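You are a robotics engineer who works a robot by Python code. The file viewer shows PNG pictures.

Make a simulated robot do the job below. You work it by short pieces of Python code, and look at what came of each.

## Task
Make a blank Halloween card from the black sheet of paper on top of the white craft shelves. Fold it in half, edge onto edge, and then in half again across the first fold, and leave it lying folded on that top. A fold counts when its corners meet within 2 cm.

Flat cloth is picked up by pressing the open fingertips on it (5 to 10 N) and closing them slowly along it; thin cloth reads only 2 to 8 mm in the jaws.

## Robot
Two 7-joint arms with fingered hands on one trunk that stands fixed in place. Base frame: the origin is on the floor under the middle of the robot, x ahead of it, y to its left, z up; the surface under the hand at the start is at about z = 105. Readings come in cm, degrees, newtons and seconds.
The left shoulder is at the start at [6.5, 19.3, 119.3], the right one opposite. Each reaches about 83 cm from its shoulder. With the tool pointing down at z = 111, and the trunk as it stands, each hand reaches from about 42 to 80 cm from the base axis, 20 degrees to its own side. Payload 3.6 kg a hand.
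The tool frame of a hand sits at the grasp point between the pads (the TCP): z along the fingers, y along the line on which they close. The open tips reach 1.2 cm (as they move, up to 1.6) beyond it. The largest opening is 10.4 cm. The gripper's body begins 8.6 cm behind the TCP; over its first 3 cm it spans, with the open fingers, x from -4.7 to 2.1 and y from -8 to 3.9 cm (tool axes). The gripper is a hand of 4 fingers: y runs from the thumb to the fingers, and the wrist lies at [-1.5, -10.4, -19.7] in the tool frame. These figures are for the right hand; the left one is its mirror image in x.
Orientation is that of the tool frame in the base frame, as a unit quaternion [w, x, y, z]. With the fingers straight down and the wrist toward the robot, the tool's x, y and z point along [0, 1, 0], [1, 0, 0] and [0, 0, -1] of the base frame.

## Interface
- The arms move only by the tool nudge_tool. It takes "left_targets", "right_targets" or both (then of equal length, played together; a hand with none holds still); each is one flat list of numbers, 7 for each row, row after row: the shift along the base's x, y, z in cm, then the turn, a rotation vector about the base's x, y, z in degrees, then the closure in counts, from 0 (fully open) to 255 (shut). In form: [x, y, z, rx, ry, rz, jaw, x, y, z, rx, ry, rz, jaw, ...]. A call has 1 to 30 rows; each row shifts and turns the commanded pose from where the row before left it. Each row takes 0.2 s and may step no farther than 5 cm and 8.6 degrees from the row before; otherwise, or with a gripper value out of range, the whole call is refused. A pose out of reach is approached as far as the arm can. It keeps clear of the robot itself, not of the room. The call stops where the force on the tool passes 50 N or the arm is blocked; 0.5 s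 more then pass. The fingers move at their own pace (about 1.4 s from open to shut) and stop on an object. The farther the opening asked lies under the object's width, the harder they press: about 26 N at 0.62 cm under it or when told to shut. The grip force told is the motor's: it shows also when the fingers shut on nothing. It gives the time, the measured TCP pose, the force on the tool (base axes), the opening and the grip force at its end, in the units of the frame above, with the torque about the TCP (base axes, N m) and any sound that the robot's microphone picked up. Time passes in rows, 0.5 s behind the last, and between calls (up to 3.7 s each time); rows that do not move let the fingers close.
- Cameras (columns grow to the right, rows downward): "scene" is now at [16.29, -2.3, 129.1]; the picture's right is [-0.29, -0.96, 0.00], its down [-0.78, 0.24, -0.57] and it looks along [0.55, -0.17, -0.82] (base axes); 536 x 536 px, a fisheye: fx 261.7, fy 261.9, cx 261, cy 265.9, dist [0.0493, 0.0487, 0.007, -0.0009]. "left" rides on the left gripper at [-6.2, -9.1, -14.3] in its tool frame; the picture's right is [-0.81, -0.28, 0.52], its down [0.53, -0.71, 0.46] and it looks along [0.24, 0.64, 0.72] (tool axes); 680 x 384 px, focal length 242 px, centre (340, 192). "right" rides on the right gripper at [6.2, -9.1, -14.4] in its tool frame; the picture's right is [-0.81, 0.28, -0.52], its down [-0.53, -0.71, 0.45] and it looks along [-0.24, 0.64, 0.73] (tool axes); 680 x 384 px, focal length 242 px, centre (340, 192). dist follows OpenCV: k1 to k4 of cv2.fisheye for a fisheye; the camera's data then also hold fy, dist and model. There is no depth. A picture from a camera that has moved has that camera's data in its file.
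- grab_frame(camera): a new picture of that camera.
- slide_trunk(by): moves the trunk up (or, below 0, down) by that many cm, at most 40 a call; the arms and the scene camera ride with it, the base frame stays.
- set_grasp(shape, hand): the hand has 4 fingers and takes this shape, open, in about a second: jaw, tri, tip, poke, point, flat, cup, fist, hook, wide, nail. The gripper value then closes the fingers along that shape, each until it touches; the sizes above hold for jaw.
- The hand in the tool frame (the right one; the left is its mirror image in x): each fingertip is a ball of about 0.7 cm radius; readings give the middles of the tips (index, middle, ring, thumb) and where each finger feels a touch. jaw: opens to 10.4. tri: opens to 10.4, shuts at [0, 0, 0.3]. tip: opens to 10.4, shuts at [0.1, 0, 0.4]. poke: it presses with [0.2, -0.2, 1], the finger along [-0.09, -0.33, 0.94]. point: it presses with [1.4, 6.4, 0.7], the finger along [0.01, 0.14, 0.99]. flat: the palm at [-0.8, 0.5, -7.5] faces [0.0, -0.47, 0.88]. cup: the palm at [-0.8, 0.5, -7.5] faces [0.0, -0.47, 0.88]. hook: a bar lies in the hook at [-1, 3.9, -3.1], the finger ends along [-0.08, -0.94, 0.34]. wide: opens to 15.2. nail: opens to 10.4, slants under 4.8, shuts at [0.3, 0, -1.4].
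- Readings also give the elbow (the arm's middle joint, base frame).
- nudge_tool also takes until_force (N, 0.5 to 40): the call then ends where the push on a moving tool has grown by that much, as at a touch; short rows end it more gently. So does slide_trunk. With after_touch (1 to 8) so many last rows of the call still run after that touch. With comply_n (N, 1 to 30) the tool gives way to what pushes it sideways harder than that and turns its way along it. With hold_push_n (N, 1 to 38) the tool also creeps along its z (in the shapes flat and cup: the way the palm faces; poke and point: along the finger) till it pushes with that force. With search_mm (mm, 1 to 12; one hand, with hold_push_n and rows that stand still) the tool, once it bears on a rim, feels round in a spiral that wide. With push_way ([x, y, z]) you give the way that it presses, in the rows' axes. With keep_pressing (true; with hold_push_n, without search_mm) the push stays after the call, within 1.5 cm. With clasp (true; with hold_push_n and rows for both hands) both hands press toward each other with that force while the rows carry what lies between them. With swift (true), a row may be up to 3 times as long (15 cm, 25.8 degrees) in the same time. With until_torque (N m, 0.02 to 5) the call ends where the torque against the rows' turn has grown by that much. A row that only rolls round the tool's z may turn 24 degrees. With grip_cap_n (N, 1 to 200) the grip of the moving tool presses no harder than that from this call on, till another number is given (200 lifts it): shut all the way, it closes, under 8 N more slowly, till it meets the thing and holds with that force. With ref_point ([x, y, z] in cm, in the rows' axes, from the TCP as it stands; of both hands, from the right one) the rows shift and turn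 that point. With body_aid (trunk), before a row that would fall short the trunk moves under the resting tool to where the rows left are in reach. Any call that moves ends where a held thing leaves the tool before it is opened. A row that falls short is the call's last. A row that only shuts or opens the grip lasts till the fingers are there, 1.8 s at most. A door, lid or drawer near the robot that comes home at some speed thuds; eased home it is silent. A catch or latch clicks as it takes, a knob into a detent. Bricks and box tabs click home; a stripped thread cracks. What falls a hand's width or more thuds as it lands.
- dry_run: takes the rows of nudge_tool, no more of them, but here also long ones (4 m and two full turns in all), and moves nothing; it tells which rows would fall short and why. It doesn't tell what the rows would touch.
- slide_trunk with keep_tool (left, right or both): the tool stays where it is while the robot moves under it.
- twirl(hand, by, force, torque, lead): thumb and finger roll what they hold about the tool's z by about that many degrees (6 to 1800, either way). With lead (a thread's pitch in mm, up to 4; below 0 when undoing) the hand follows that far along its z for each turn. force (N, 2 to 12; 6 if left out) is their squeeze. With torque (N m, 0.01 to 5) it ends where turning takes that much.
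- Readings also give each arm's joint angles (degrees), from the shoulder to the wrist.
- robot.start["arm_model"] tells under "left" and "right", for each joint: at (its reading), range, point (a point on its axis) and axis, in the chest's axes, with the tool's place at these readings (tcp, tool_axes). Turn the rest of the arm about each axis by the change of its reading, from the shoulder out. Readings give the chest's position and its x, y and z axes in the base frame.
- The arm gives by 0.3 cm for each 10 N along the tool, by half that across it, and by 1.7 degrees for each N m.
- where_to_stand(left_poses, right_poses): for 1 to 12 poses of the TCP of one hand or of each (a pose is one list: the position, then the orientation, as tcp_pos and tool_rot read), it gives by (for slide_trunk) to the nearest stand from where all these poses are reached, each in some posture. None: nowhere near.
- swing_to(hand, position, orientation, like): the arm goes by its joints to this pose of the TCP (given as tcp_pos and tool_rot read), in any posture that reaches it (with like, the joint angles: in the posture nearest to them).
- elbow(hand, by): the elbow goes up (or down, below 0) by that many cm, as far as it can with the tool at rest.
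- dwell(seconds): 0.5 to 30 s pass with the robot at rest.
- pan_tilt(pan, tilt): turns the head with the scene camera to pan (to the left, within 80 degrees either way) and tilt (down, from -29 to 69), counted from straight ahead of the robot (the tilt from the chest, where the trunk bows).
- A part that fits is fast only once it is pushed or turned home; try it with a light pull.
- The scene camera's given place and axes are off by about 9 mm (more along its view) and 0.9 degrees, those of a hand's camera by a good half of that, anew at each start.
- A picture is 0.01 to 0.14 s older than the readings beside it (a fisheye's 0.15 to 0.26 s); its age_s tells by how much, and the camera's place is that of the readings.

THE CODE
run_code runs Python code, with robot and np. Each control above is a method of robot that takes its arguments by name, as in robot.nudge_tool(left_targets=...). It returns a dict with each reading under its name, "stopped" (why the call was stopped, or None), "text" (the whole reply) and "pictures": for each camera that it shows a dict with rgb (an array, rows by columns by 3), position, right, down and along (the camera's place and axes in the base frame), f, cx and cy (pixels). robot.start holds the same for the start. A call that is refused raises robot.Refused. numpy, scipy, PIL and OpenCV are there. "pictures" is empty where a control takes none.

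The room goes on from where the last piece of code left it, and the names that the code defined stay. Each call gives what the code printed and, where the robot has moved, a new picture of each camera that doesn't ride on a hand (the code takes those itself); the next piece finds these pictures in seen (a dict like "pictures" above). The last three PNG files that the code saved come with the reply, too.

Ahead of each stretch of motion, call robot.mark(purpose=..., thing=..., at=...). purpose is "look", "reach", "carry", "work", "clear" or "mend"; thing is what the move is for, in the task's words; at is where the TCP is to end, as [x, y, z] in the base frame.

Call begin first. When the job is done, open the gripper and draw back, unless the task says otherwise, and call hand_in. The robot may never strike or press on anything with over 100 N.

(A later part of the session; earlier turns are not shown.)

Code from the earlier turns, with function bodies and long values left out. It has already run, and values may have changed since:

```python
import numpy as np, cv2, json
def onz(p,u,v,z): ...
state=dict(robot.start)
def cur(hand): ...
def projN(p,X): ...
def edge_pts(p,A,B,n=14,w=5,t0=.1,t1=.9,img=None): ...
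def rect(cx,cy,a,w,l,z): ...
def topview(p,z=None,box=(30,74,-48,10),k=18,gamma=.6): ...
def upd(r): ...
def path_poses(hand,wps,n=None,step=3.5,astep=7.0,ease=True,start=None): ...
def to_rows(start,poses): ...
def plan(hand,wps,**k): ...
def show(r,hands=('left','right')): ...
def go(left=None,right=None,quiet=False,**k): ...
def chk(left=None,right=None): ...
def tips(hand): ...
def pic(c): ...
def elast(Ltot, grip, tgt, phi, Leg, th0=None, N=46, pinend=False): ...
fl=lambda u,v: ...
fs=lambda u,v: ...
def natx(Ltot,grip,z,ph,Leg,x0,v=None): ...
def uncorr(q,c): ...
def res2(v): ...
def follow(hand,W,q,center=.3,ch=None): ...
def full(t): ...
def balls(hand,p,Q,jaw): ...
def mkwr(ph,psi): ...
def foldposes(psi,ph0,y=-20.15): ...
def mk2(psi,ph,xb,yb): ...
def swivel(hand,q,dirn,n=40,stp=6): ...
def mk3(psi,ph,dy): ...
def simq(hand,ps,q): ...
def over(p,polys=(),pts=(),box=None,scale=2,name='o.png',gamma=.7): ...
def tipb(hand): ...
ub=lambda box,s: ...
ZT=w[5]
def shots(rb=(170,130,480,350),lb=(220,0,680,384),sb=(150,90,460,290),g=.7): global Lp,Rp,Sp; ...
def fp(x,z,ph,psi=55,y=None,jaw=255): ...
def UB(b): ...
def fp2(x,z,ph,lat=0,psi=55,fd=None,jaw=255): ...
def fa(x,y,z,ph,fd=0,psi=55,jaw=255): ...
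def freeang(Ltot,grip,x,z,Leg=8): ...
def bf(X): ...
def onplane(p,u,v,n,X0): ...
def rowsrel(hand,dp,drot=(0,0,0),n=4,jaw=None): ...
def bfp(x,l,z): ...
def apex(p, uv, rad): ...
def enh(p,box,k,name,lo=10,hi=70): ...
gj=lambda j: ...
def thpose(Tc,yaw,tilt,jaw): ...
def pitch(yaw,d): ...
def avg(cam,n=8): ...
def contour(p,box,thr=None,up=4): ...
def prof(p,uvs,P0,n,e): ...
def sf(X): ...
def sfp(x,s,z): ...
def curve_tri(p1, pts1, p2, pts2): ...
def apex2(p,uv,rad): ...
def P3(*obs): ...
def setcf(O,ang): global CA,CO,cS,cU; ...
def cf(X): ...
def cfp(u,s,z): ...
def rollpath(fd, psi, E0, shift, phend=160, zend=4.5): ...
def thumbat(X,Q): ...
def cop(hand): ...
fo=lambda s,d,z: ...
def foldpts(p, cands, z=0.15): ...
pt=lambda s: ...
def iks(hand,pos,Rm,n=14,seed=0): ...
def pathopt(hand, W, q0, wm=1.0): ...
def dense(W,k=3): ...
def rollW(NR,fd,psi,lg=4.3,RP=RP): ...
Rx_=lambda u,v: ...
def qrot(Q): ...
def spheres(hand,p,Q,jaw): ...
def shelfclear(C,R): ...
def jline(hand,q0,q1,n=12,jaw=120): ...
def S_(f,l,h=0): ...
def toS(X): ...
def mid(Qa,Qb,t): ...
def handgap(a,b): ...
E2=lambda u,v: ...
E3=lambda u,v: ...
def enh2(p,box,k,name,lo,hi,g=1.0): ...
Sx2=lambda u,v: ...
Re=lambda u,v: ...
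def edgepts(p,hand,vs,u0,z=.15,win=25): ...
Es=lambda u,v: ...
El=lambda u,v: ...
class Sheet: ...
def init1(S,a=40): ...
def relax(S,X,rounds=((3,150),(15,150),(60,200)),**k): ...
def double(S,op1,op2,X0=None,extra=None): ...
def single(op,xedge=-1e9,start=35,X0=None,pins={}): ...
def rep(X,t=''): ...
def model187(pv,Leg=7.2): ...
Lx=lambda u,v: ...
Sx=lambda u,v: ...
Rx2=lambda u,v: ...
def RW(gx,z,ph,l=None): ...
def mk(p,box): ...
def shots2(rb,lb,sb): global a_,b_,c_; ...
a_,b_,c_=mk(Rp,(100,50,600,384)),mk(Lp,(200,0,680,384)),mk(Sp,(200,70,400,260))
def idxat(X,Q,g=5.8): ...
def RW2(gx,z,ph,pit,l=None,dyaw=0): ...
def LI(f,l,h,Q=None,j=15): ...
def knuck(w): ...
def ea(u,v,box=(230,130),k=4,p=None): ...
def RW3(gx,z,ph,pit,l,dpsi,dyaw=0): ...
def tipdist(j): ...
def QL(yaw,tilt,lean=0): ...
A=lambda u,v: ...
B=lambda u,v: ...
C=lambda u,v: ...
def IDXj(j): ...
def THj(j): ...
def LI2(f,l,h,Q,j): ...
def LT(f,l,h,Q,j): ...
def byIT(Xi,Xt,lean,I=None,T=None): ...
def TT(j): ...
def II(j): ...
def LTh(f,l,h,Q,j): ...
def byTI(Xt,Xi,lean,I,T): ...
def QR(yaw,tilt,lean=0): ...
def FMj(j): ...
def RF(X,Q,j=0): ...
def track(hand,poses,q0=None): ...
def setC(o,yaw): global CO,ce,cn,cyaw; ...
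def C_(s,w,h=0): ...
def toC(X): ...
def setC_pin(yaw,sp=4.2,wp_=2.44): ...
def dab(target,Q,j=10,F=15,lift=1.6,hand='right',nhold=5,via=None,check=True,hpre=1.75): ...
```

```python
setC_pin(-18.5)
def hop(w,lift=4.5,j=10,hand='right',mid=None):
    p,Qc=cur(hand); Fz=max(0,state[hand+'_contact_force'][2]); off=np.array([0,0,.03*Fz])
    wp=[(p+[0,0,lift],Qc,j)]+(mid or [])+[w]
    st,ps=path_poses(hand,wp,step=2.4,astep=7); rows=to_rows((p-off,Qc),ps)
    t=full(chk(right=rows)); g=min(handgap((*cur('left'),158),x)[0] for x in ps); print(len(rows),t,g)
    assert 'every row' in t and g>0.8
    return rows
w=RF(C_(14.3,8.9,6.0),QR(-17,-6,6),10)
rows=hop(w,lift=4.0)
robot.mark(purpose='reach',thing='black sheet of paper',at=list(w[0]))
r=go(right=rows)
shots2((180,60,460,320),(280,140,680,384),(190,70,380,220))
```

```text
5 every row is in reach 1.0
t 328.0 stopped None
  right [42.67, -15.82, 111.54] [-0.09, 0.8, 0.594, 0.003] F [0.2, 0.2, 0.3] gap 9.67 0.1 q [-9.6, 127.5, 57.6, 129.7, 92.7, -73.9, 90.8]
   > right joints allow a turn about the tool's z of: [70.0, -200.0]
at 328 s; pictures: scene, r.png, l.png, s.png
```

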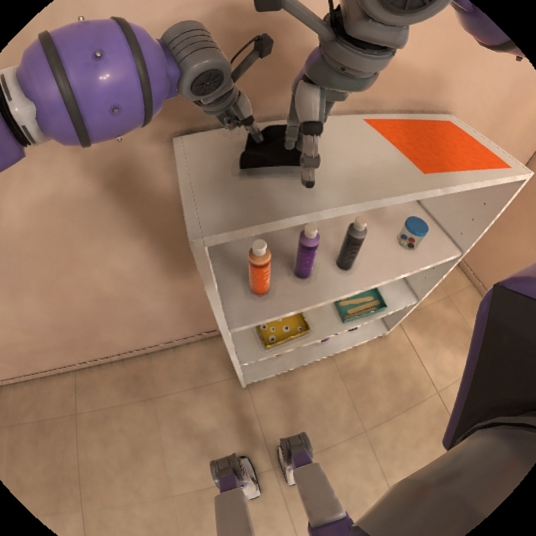

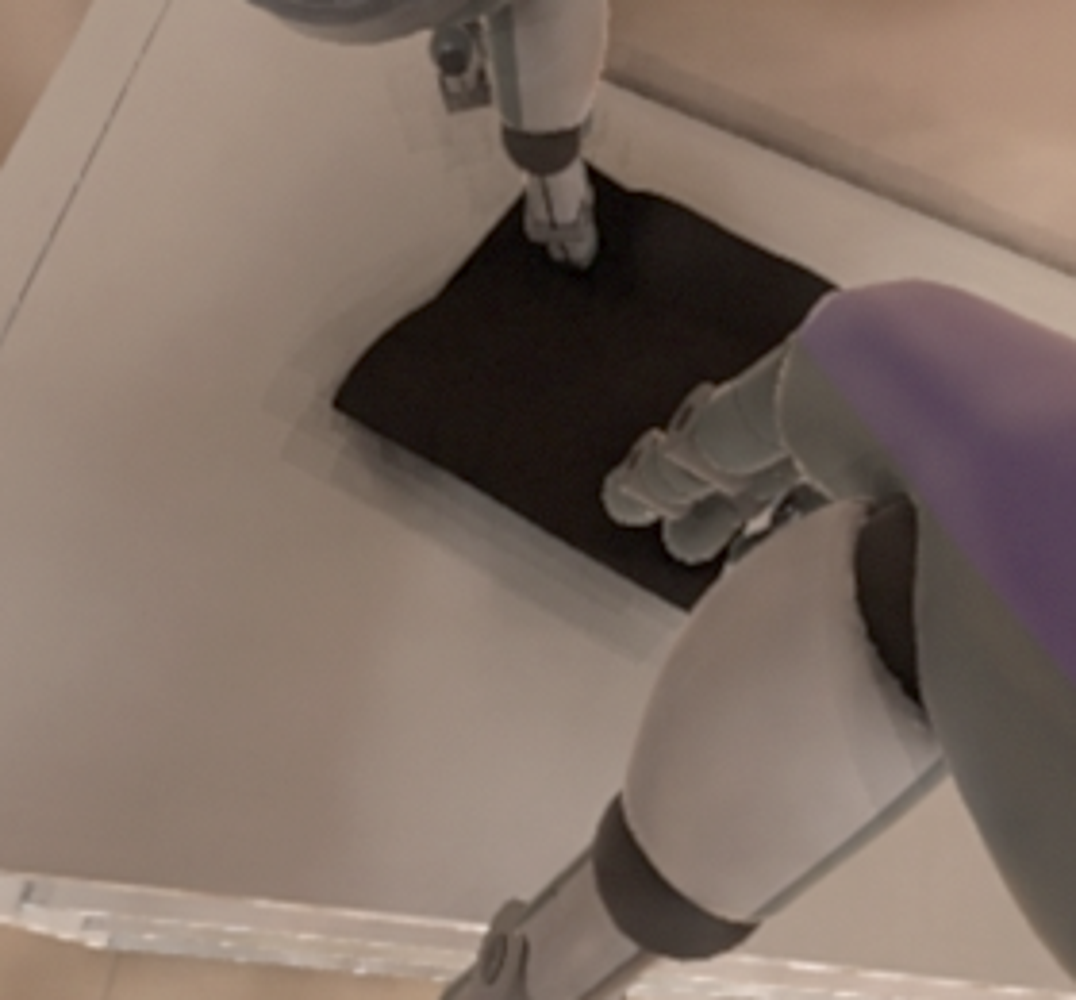

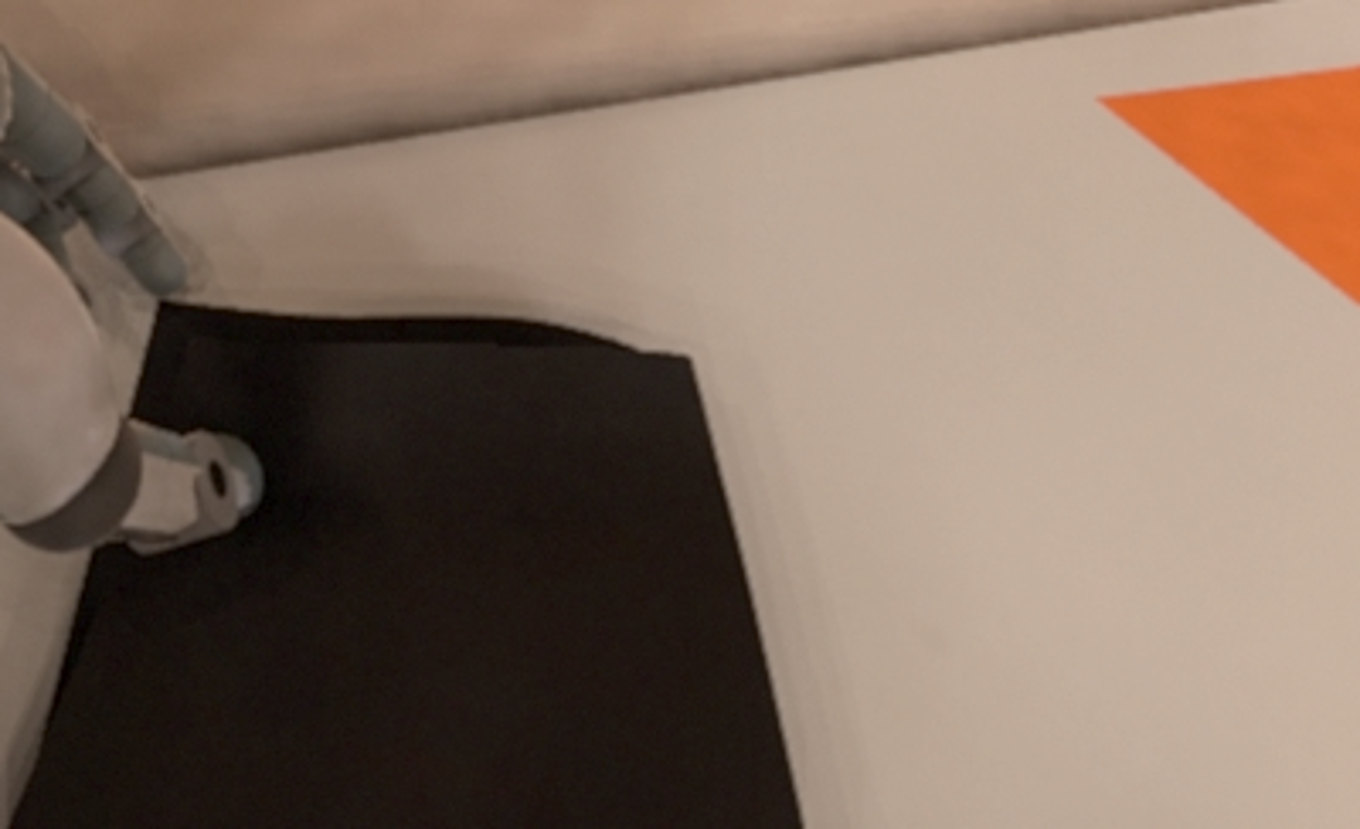

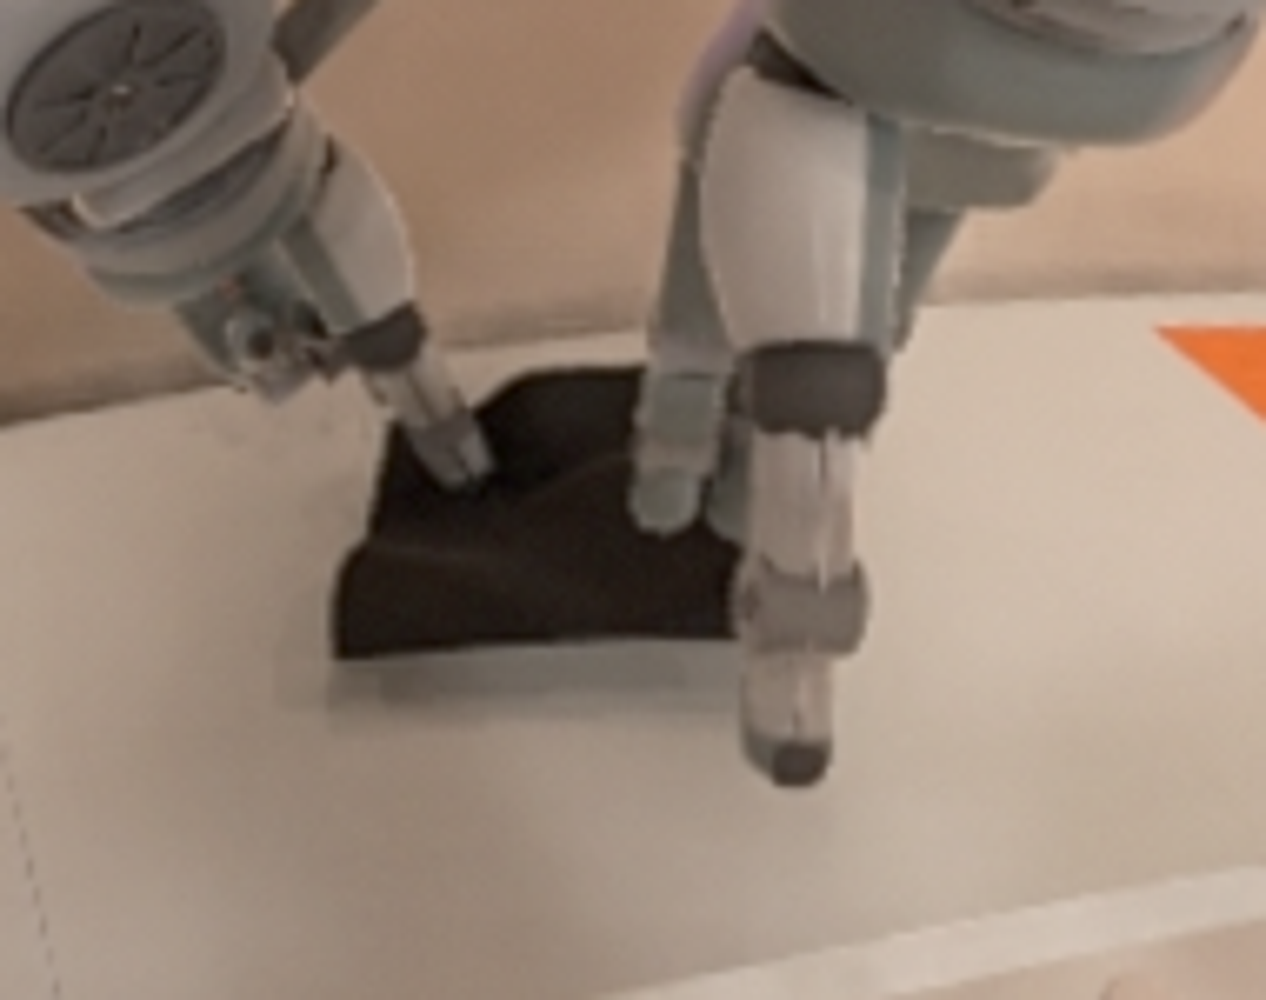

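```python
X,e=P3(a_(332,405),c_(334,659)); print('apexL',toC(X),e)
def ray_to_curve(o1,pts2):
    # point on ray o1 that projects on the polyline pts2 (same picture)
    p2=pts2[0][0]; L=np.array([[q[1],q[2]] for q in pts2]); best=None
    for h in np.arange(-.5,9,.02):
        X=onz(*o1,ZT+h); u=projN(p2,X); d=min(np.linalg.norm(u-(a+(b-a)*np.clip((u-a)@(b-a)/((b-a)@(b-a)),0,1))) for a,b in zip(L[:-1],L[1:]))
        if best is None or d<best[0]: best=(d,X)
    return best[1],round(best[0],2)
sc=[c_(334,659),c_(430,652),c_(520,642),c_(620,636),c_(735,638),c_(820,641)]
for uv in [(420,452),(510,508),(600,560),(688,612)]:
    X,d=ray_to_curve(a_(*uv),sc); print(toC(X),d)
X,d=ray_to_curve(a_(385,335),[c_(334,659),c_(332,600),c_(342,560),c_(365,540),c_(375,480)]); print('hump',toC(X),d)
```

```text
apexL [14.13 -0.47  0.94] [0.02, 0.02]
[14.11  2.13  1.14] 0.01
[14.53  4.94  1.74] 0.03
[14.6   7.71  1.92] 0.02
[14.61 10.52  1.94] 0.02
hump [12.67 -0.12  2.92] 0.01
at 328 s; pictures: none, as the robot has not moved
```

```python
def press(F=15,j=10,nhold=5,d=(.45,.35),extra=None):
    r=go(right=[[0,0,-x,0,0,0,j] for x in d]+[[0,0,0,0,0,0,j]]*nhold,hold_push_n=F,push_way=[0,0,-1],keep_pressing=True,quiet=True)
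    print(r['time'],r['stopped'],state['right_mean force'],state['left_mean force'],[toC(x) for x in tips('right')])
Q=QR(-17,-6,6)
wp=[RF(C_(13.9,8.8,3.9),Q,10),RF(C_(14.2,8.8,2.5),Q,10),RF(C_(14.35,8.8,1.8),Q,10)]
rows=plan('right',wp,step=1.4); print(len(rows),full(chk(right=rows)))
robot.mark(purpose='work',thing='black sheet of paper',at=list(wp[-1][0]))
go(right=rows,quiet=True); press(15)
shots2((180,60,460,320),(280,140,680,384),(190,70,380,220))
```

```text
5 every row is in reach
331.4 None [-0.17, -0.92, 11.57] [-0.62, 0.59, 6.4] [array([14.35,  7.32,  1.31]), array([14.27,  8.97,  1.19]), array([14.31, 10.71,  1.31]), array([25.83,  8.3 ,  2.16])]
at 331 s; pictures: scene, r.png, l.png, s.png
```

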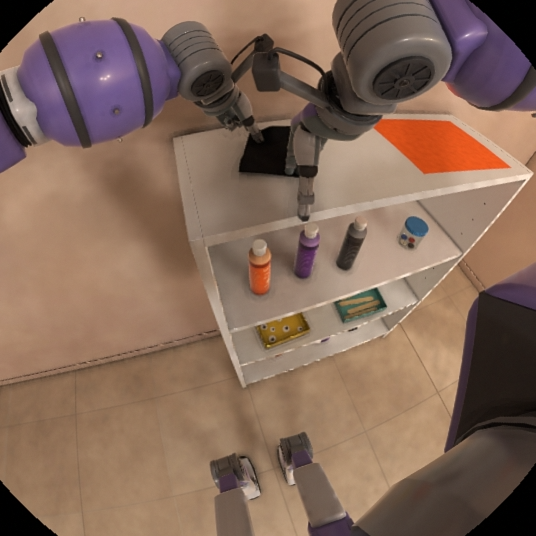

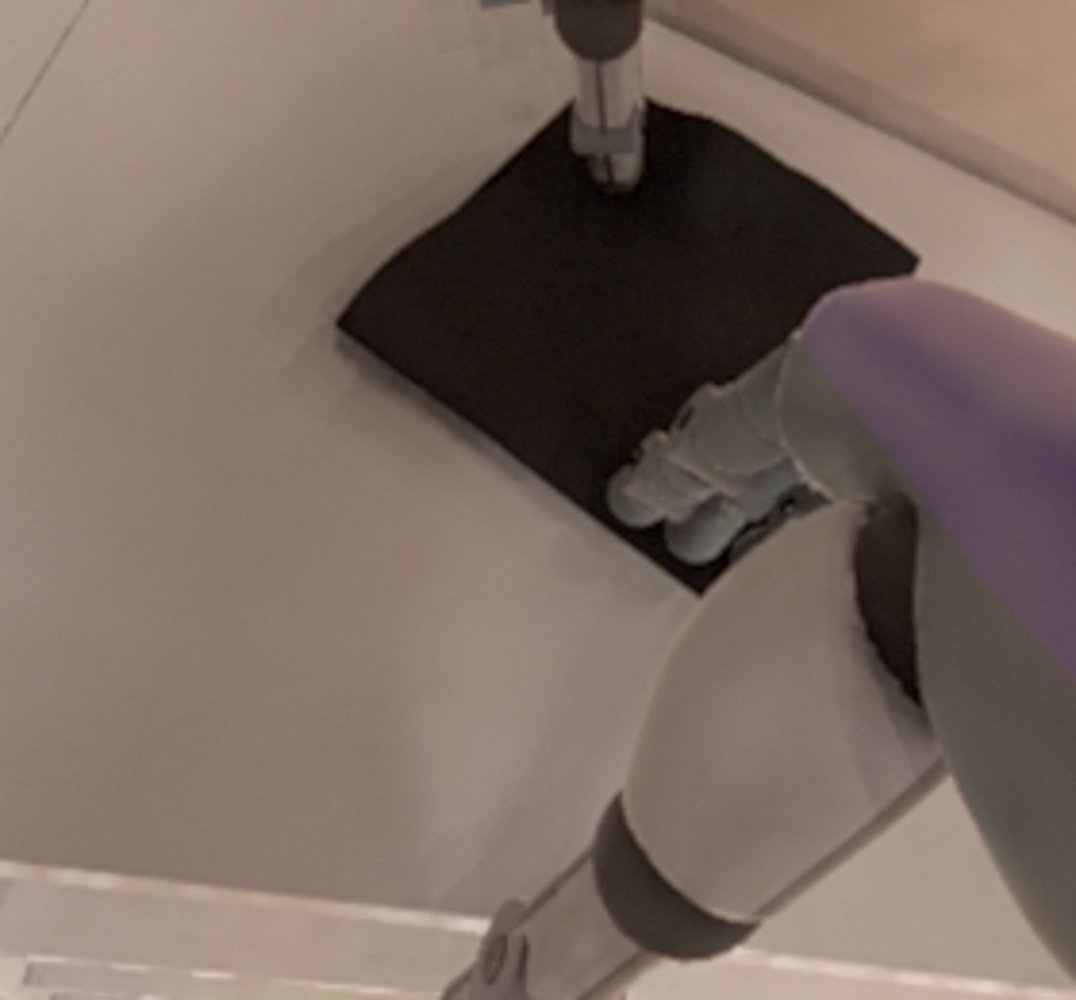

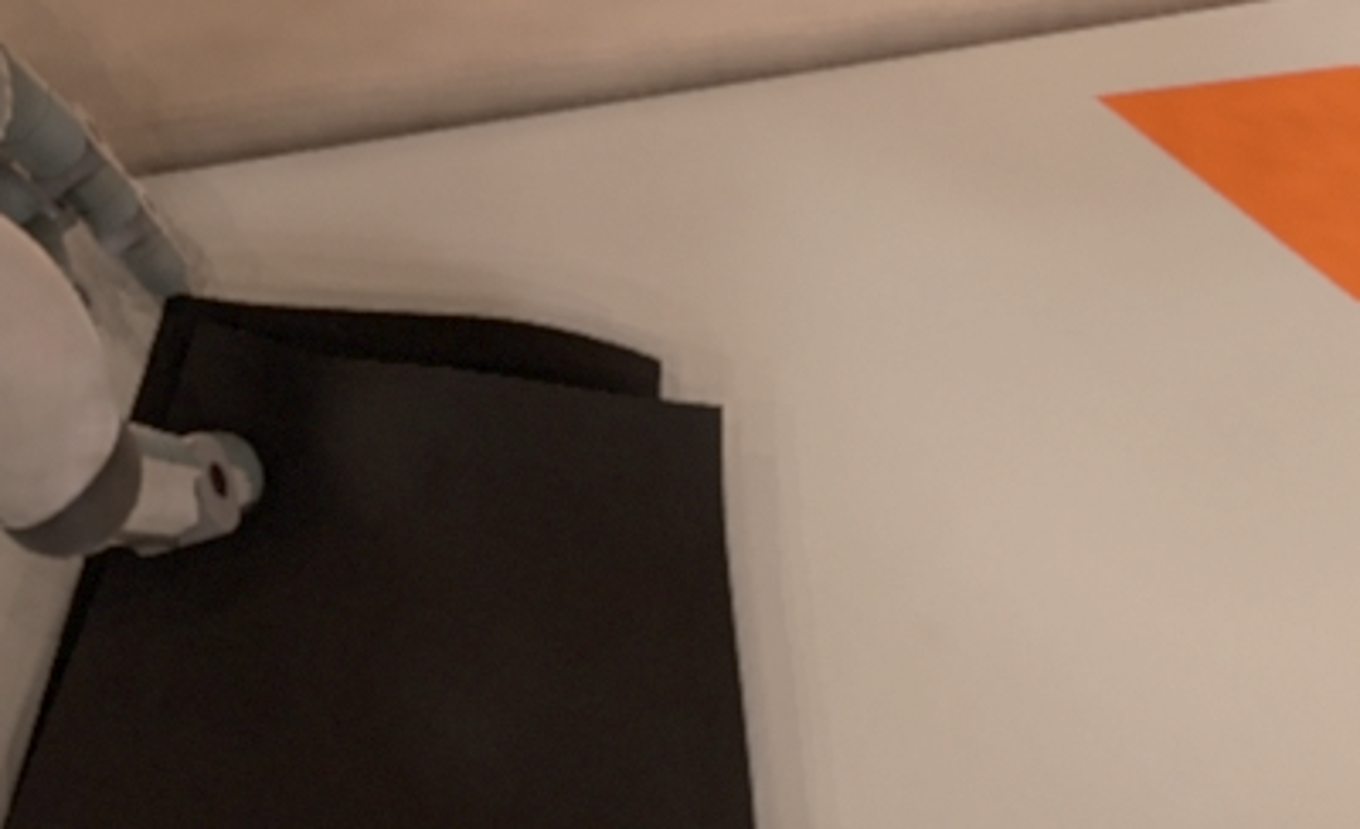

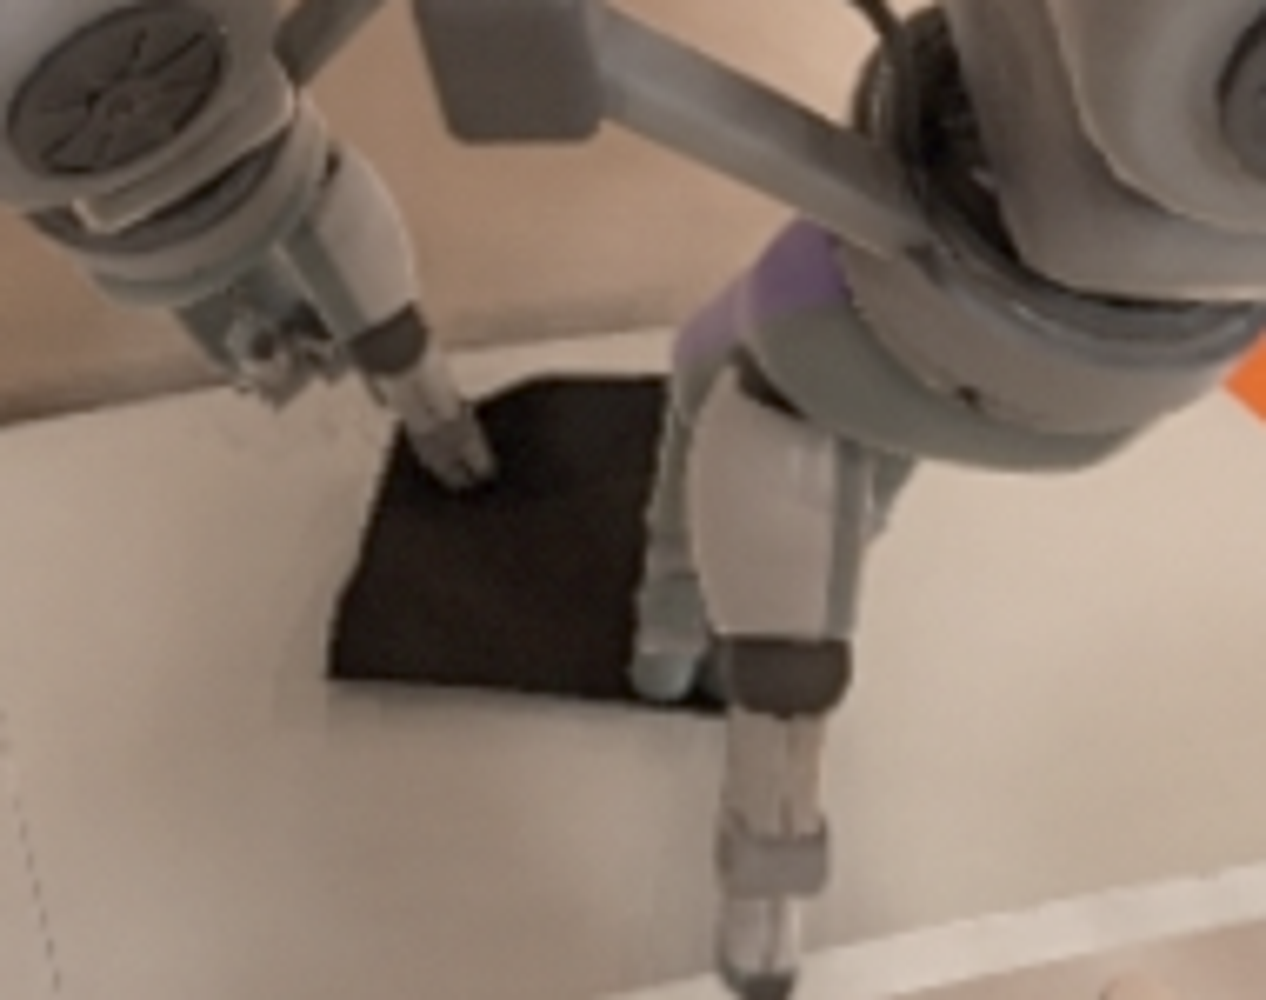

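```python
setC_pin(-21)
X,e=P3(a_(336,324),c_(327,677)); print('apexL',toC(X),e)
X,e=P3(a_(920,262),b_(722,408)); print('NL',toC(X),e)
print([toC(onz(*a_(*uv),ZT+.35)) for uv in [(520,460),(700,597)]],toC(onz(*b_(166,297),ZT+.3)))
w=RF(C_(11.8,10.6,5.8),QR(69,-6,6),10)
rows=hop(w,lift=4.2)
robot.mark(purpose='reach',thing='black sheet of paper',at=list(w[0]))
r=go(right=rows)
shots2((180,60,500,320),(280,140,680,384),(190,70,380,220))
```

```text
apexL [14.58 -0.17  0.64] [0.02, 0.02]
NL [ 2.61 11.48  3.18] [0.13, 0.13]
[array([14.7 ,  4.94,  0.35]), array([15.16, 10.28,  0.35])] [0.05 0.1  0.3 ]
18 every row is in reach 2.2
t 335.4 stopped None
  right [46.35, -25.36, 111.36] [-0.062, 0.179, 0.98, -0.054] F [0.2, -0.3, 0.1] gap 9.62 0.1 q [-28.3, 117.2, 67.0, 94.8, 129.1, -77.9, -38.4]
   > right joints allow a turn about the tool's z of: [160.0, -80.0]
at 335 s; pictures: scene, r.png, l.png, s.png
```

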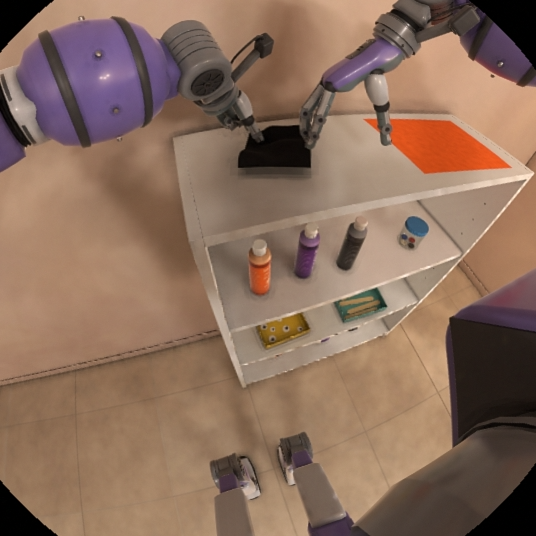

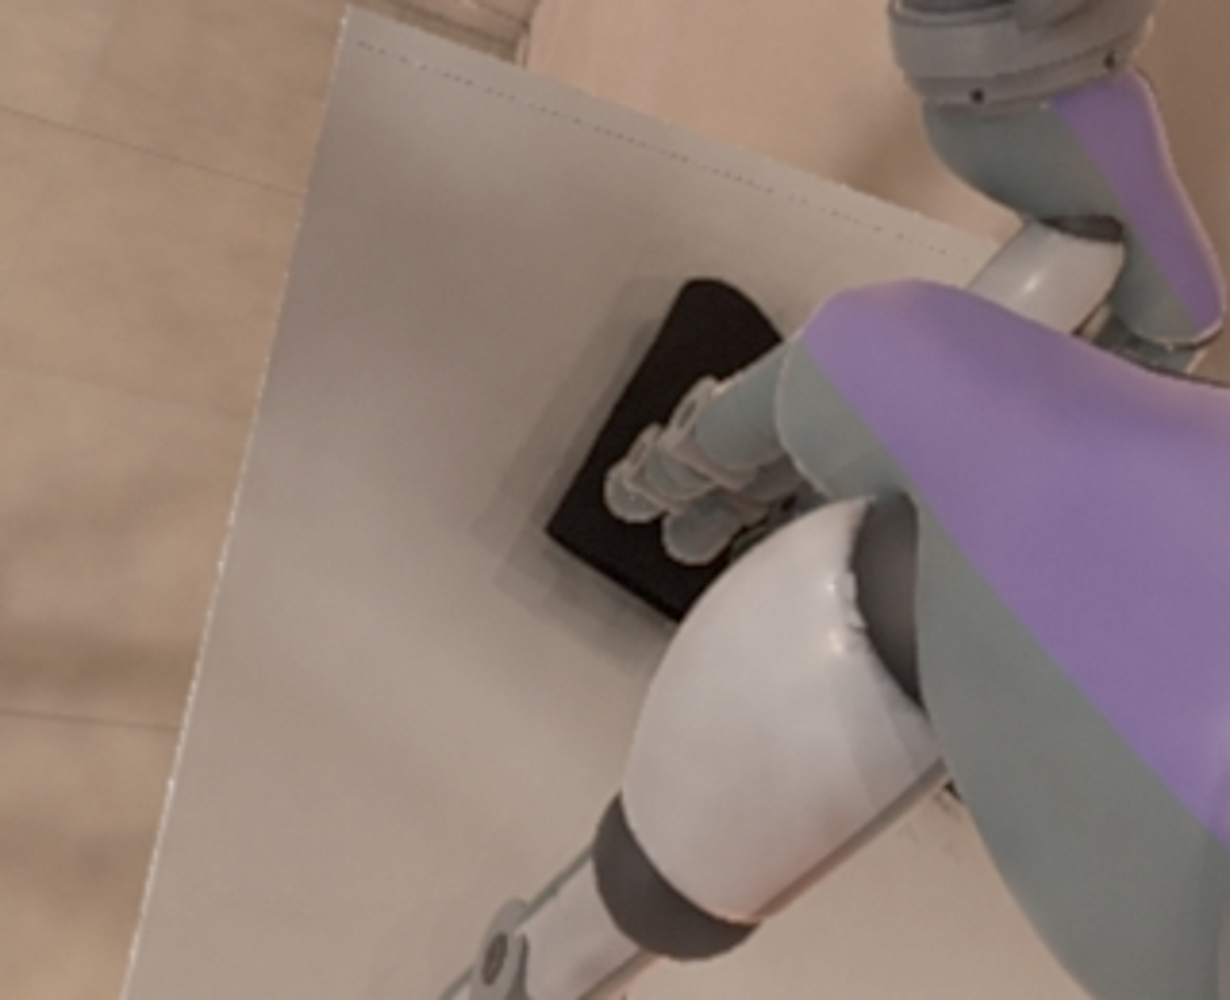

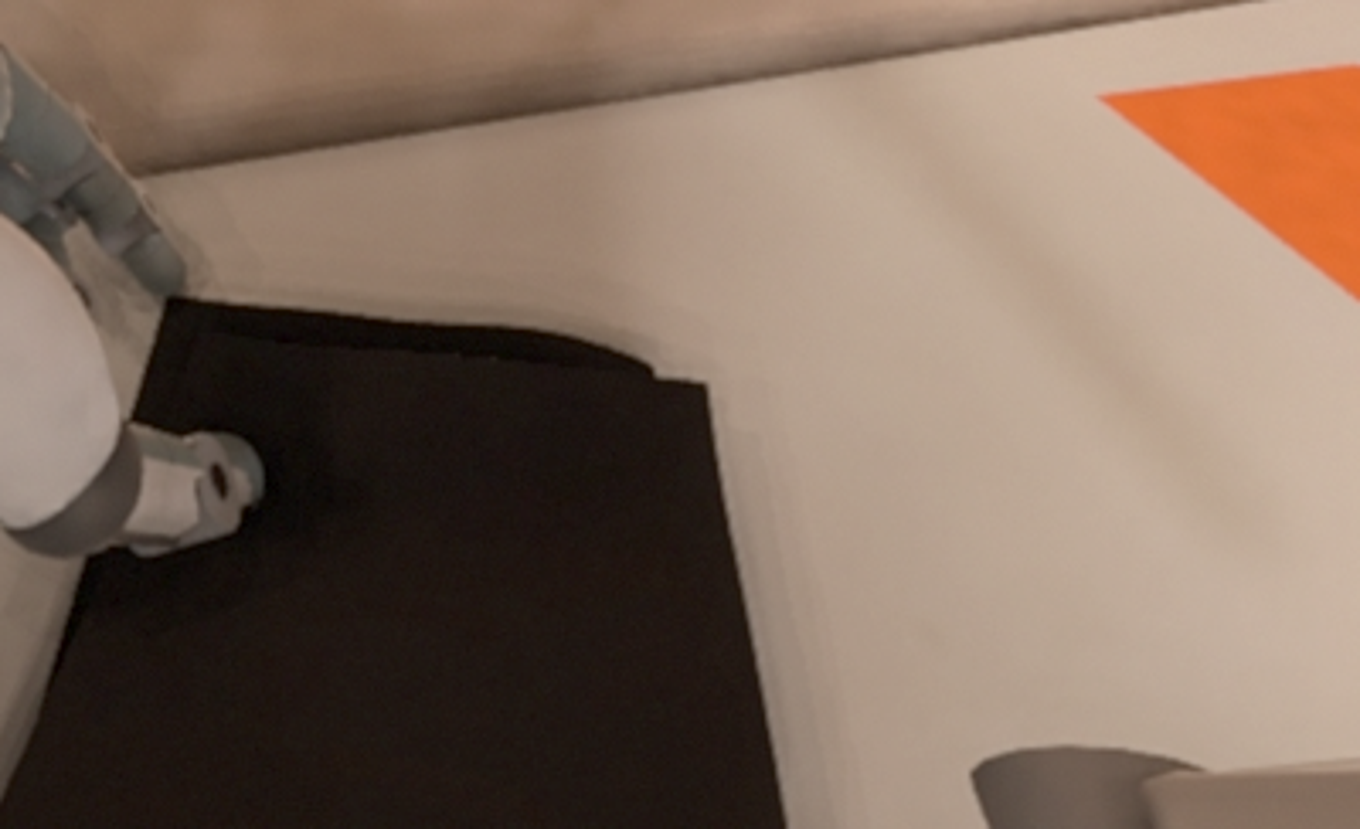

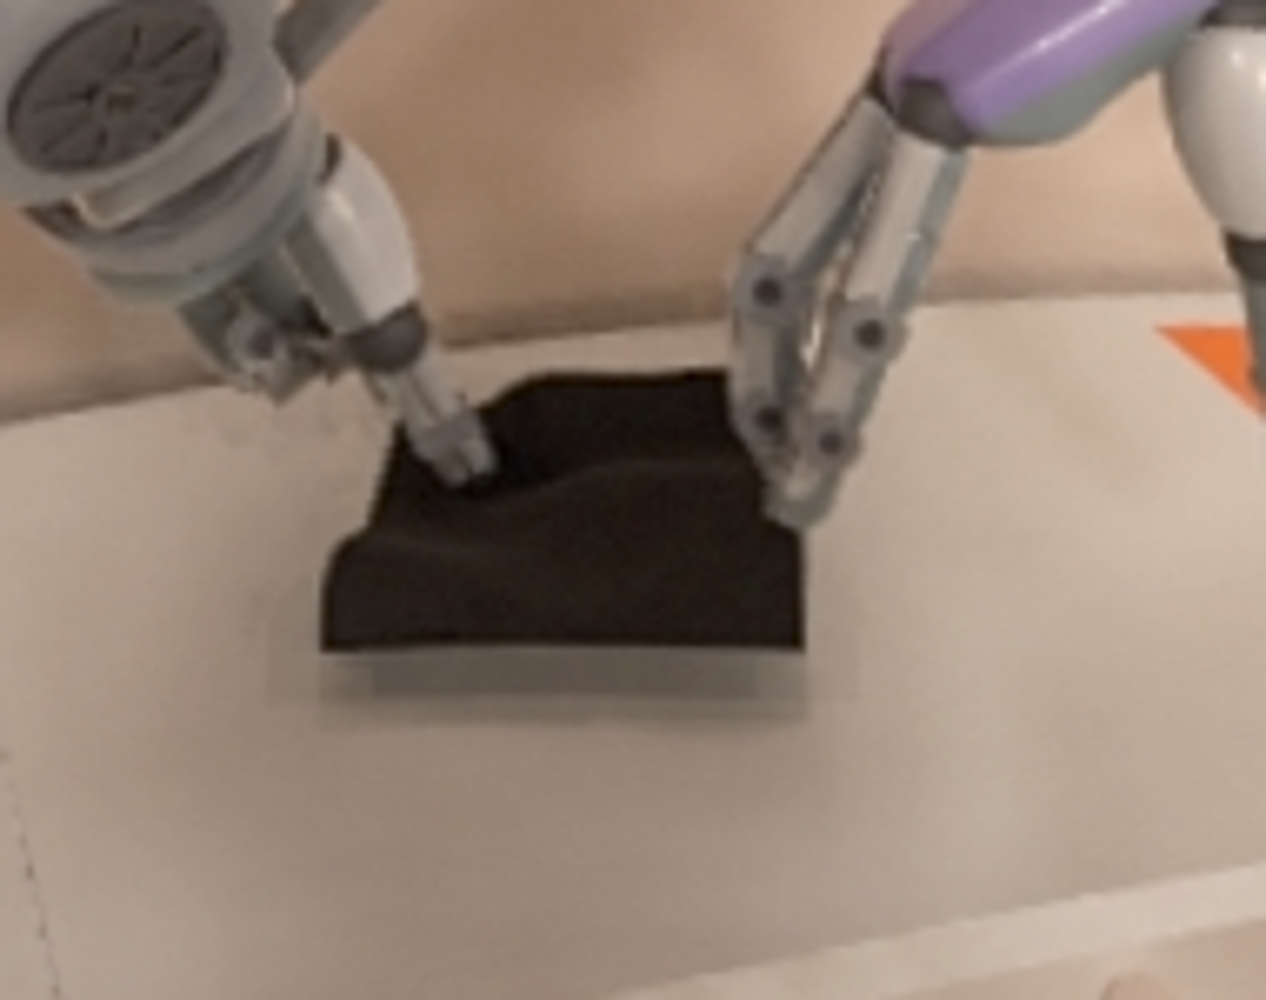

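```python
X,e=P3(a_(545,529),c_(804,651)); print('apexR',toC(X),e)
X,e=P3(a_(690,282),c_(320,652)); print('apexL',toC(X),e)
sc=[c_(804,651),c_(803,590),c_(802,530),c_(790,460)]
for uv in [(600,572),(680,620)]:
    X,d=ray_to_curve(a_(*uv),sc); print(toC(X),d,[toC(onz(*a_(*uv),ZT+h)) for h in (1,2,3)])
for uv in [(788,825),(748,600),(707,383),(654,372)]: print([toC(onz(*b_(*uv),ZT+h)) for h in (1,2,3)])
for uv in [(803,590),(802,530)]: print([toC(onz(*c_(*uv),ZT+h)) for h in (1,2,3)])
Ra=avg('right'); enh2(Ra,(310,120,400,230),9,'r.png',5,70,.8)
```

```text
apexR [14.88 10.85  2.02] [0.0, 0.0]
apexL [14.17 -0.47  1.27] [0.23, 0.23]
[13.02 11.02  1.76] 0.03 [array([12.86, 10.58,  1.  ]), array([13.07, 11.16,  2.  ]), array([13.28, 11.73,  3.  ])]
[10.52 11.19  1.92] 0.03 [array([10.22, 10.67,  1.  ]), array([10.55, 11.23,  2.  ]), array([10.88, 11.8 ,  3.  ])]
[array([ 8.36, 11.89,  1.  ]), array([ 8.52, 11.4 ,  2.  ]), array([ 8.69, 10.92,  3.  ])]
[array([ 5.05, 12.06,  1.  ]), array([ 5.41, 11.56,  2.  ]), array([ 5.78, 11.07,  3.  ])]
[array([ 0.62, 12.23,  1.  ]), array([ 1.25, 11.73,  2.  ]), array([ 1.88, 11.22,  3.  ])]
[array([ 0.53, 11.17,  1.  ]), array([ 1.17, 10.73,  2.  ]), array([ 1.8 , 10.29,  3.  ])]
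[array([10.45, 11.31,  1.  ]), array([12.13, 11.05,  2.  ]), array([13.82, 10.8 ,  3.  ])]
[array([ 7.34, 11.54,  1.  ]), array([ 9.16, 11.27,  2.  ]), array([10.98, 11.01,  3.  ])]
at 335 s; pictures: r.png
```

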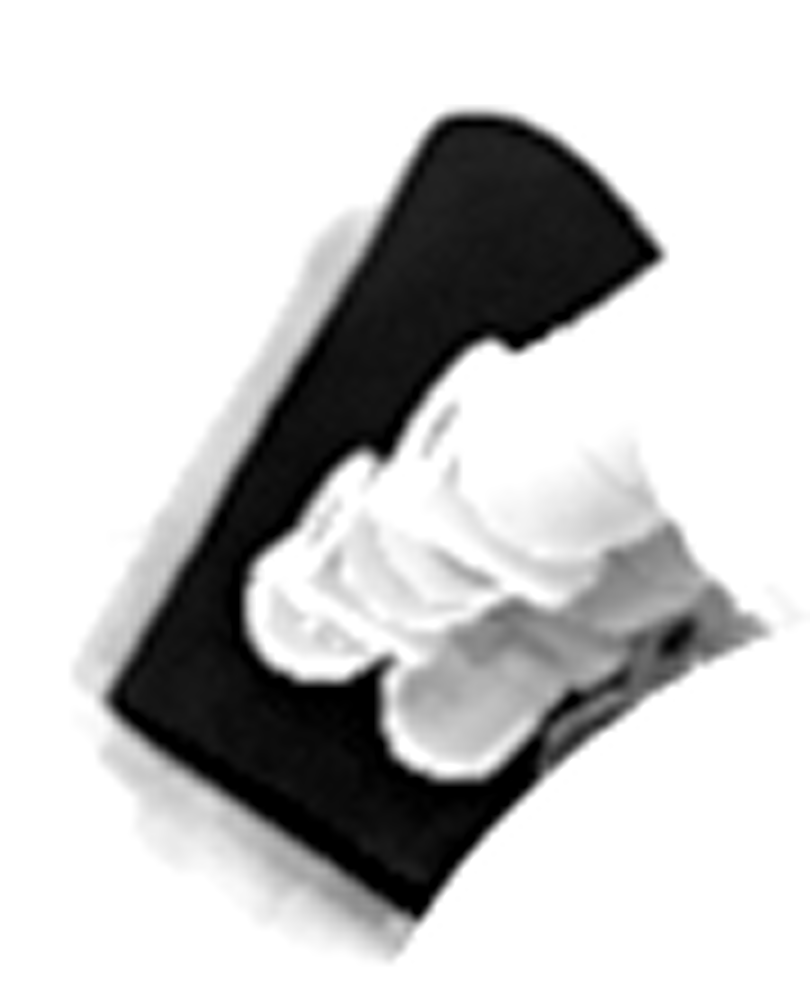

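```python
Q=QR(65.5,-6,6)
wp=[RF(C_(12.05,10.55,3.5),Q,10),RF(C_(12.2,10.75,1.8),Q,10)]
rows=plan('right',wp,step=1.4); print(len(rows),full(chk(right=rows)))
robot.mark(purpose='work',thing='black sheet of paper',at=list(wp[-1][0]))
go(right=rows,quiet=True); press(24,d=(.5,.5,.35),nhold=6)
shots2((240,110,420,270),(280,140,680,384),(220,100,380,200))
```

```text
5 every row is in reach
338.8 None [-1.76, -3.6, 26.0] [0.23, 0.52, 6.58] [array([13.74, 10.46,  1.34]), array([12.29, 10.79,  1.2 ]), array([10.46, 10.58,  1.43]), array([13.82, 21.99,  2.01])]
at 339 s; pictures: scene, r.png, l.png, s.png
```

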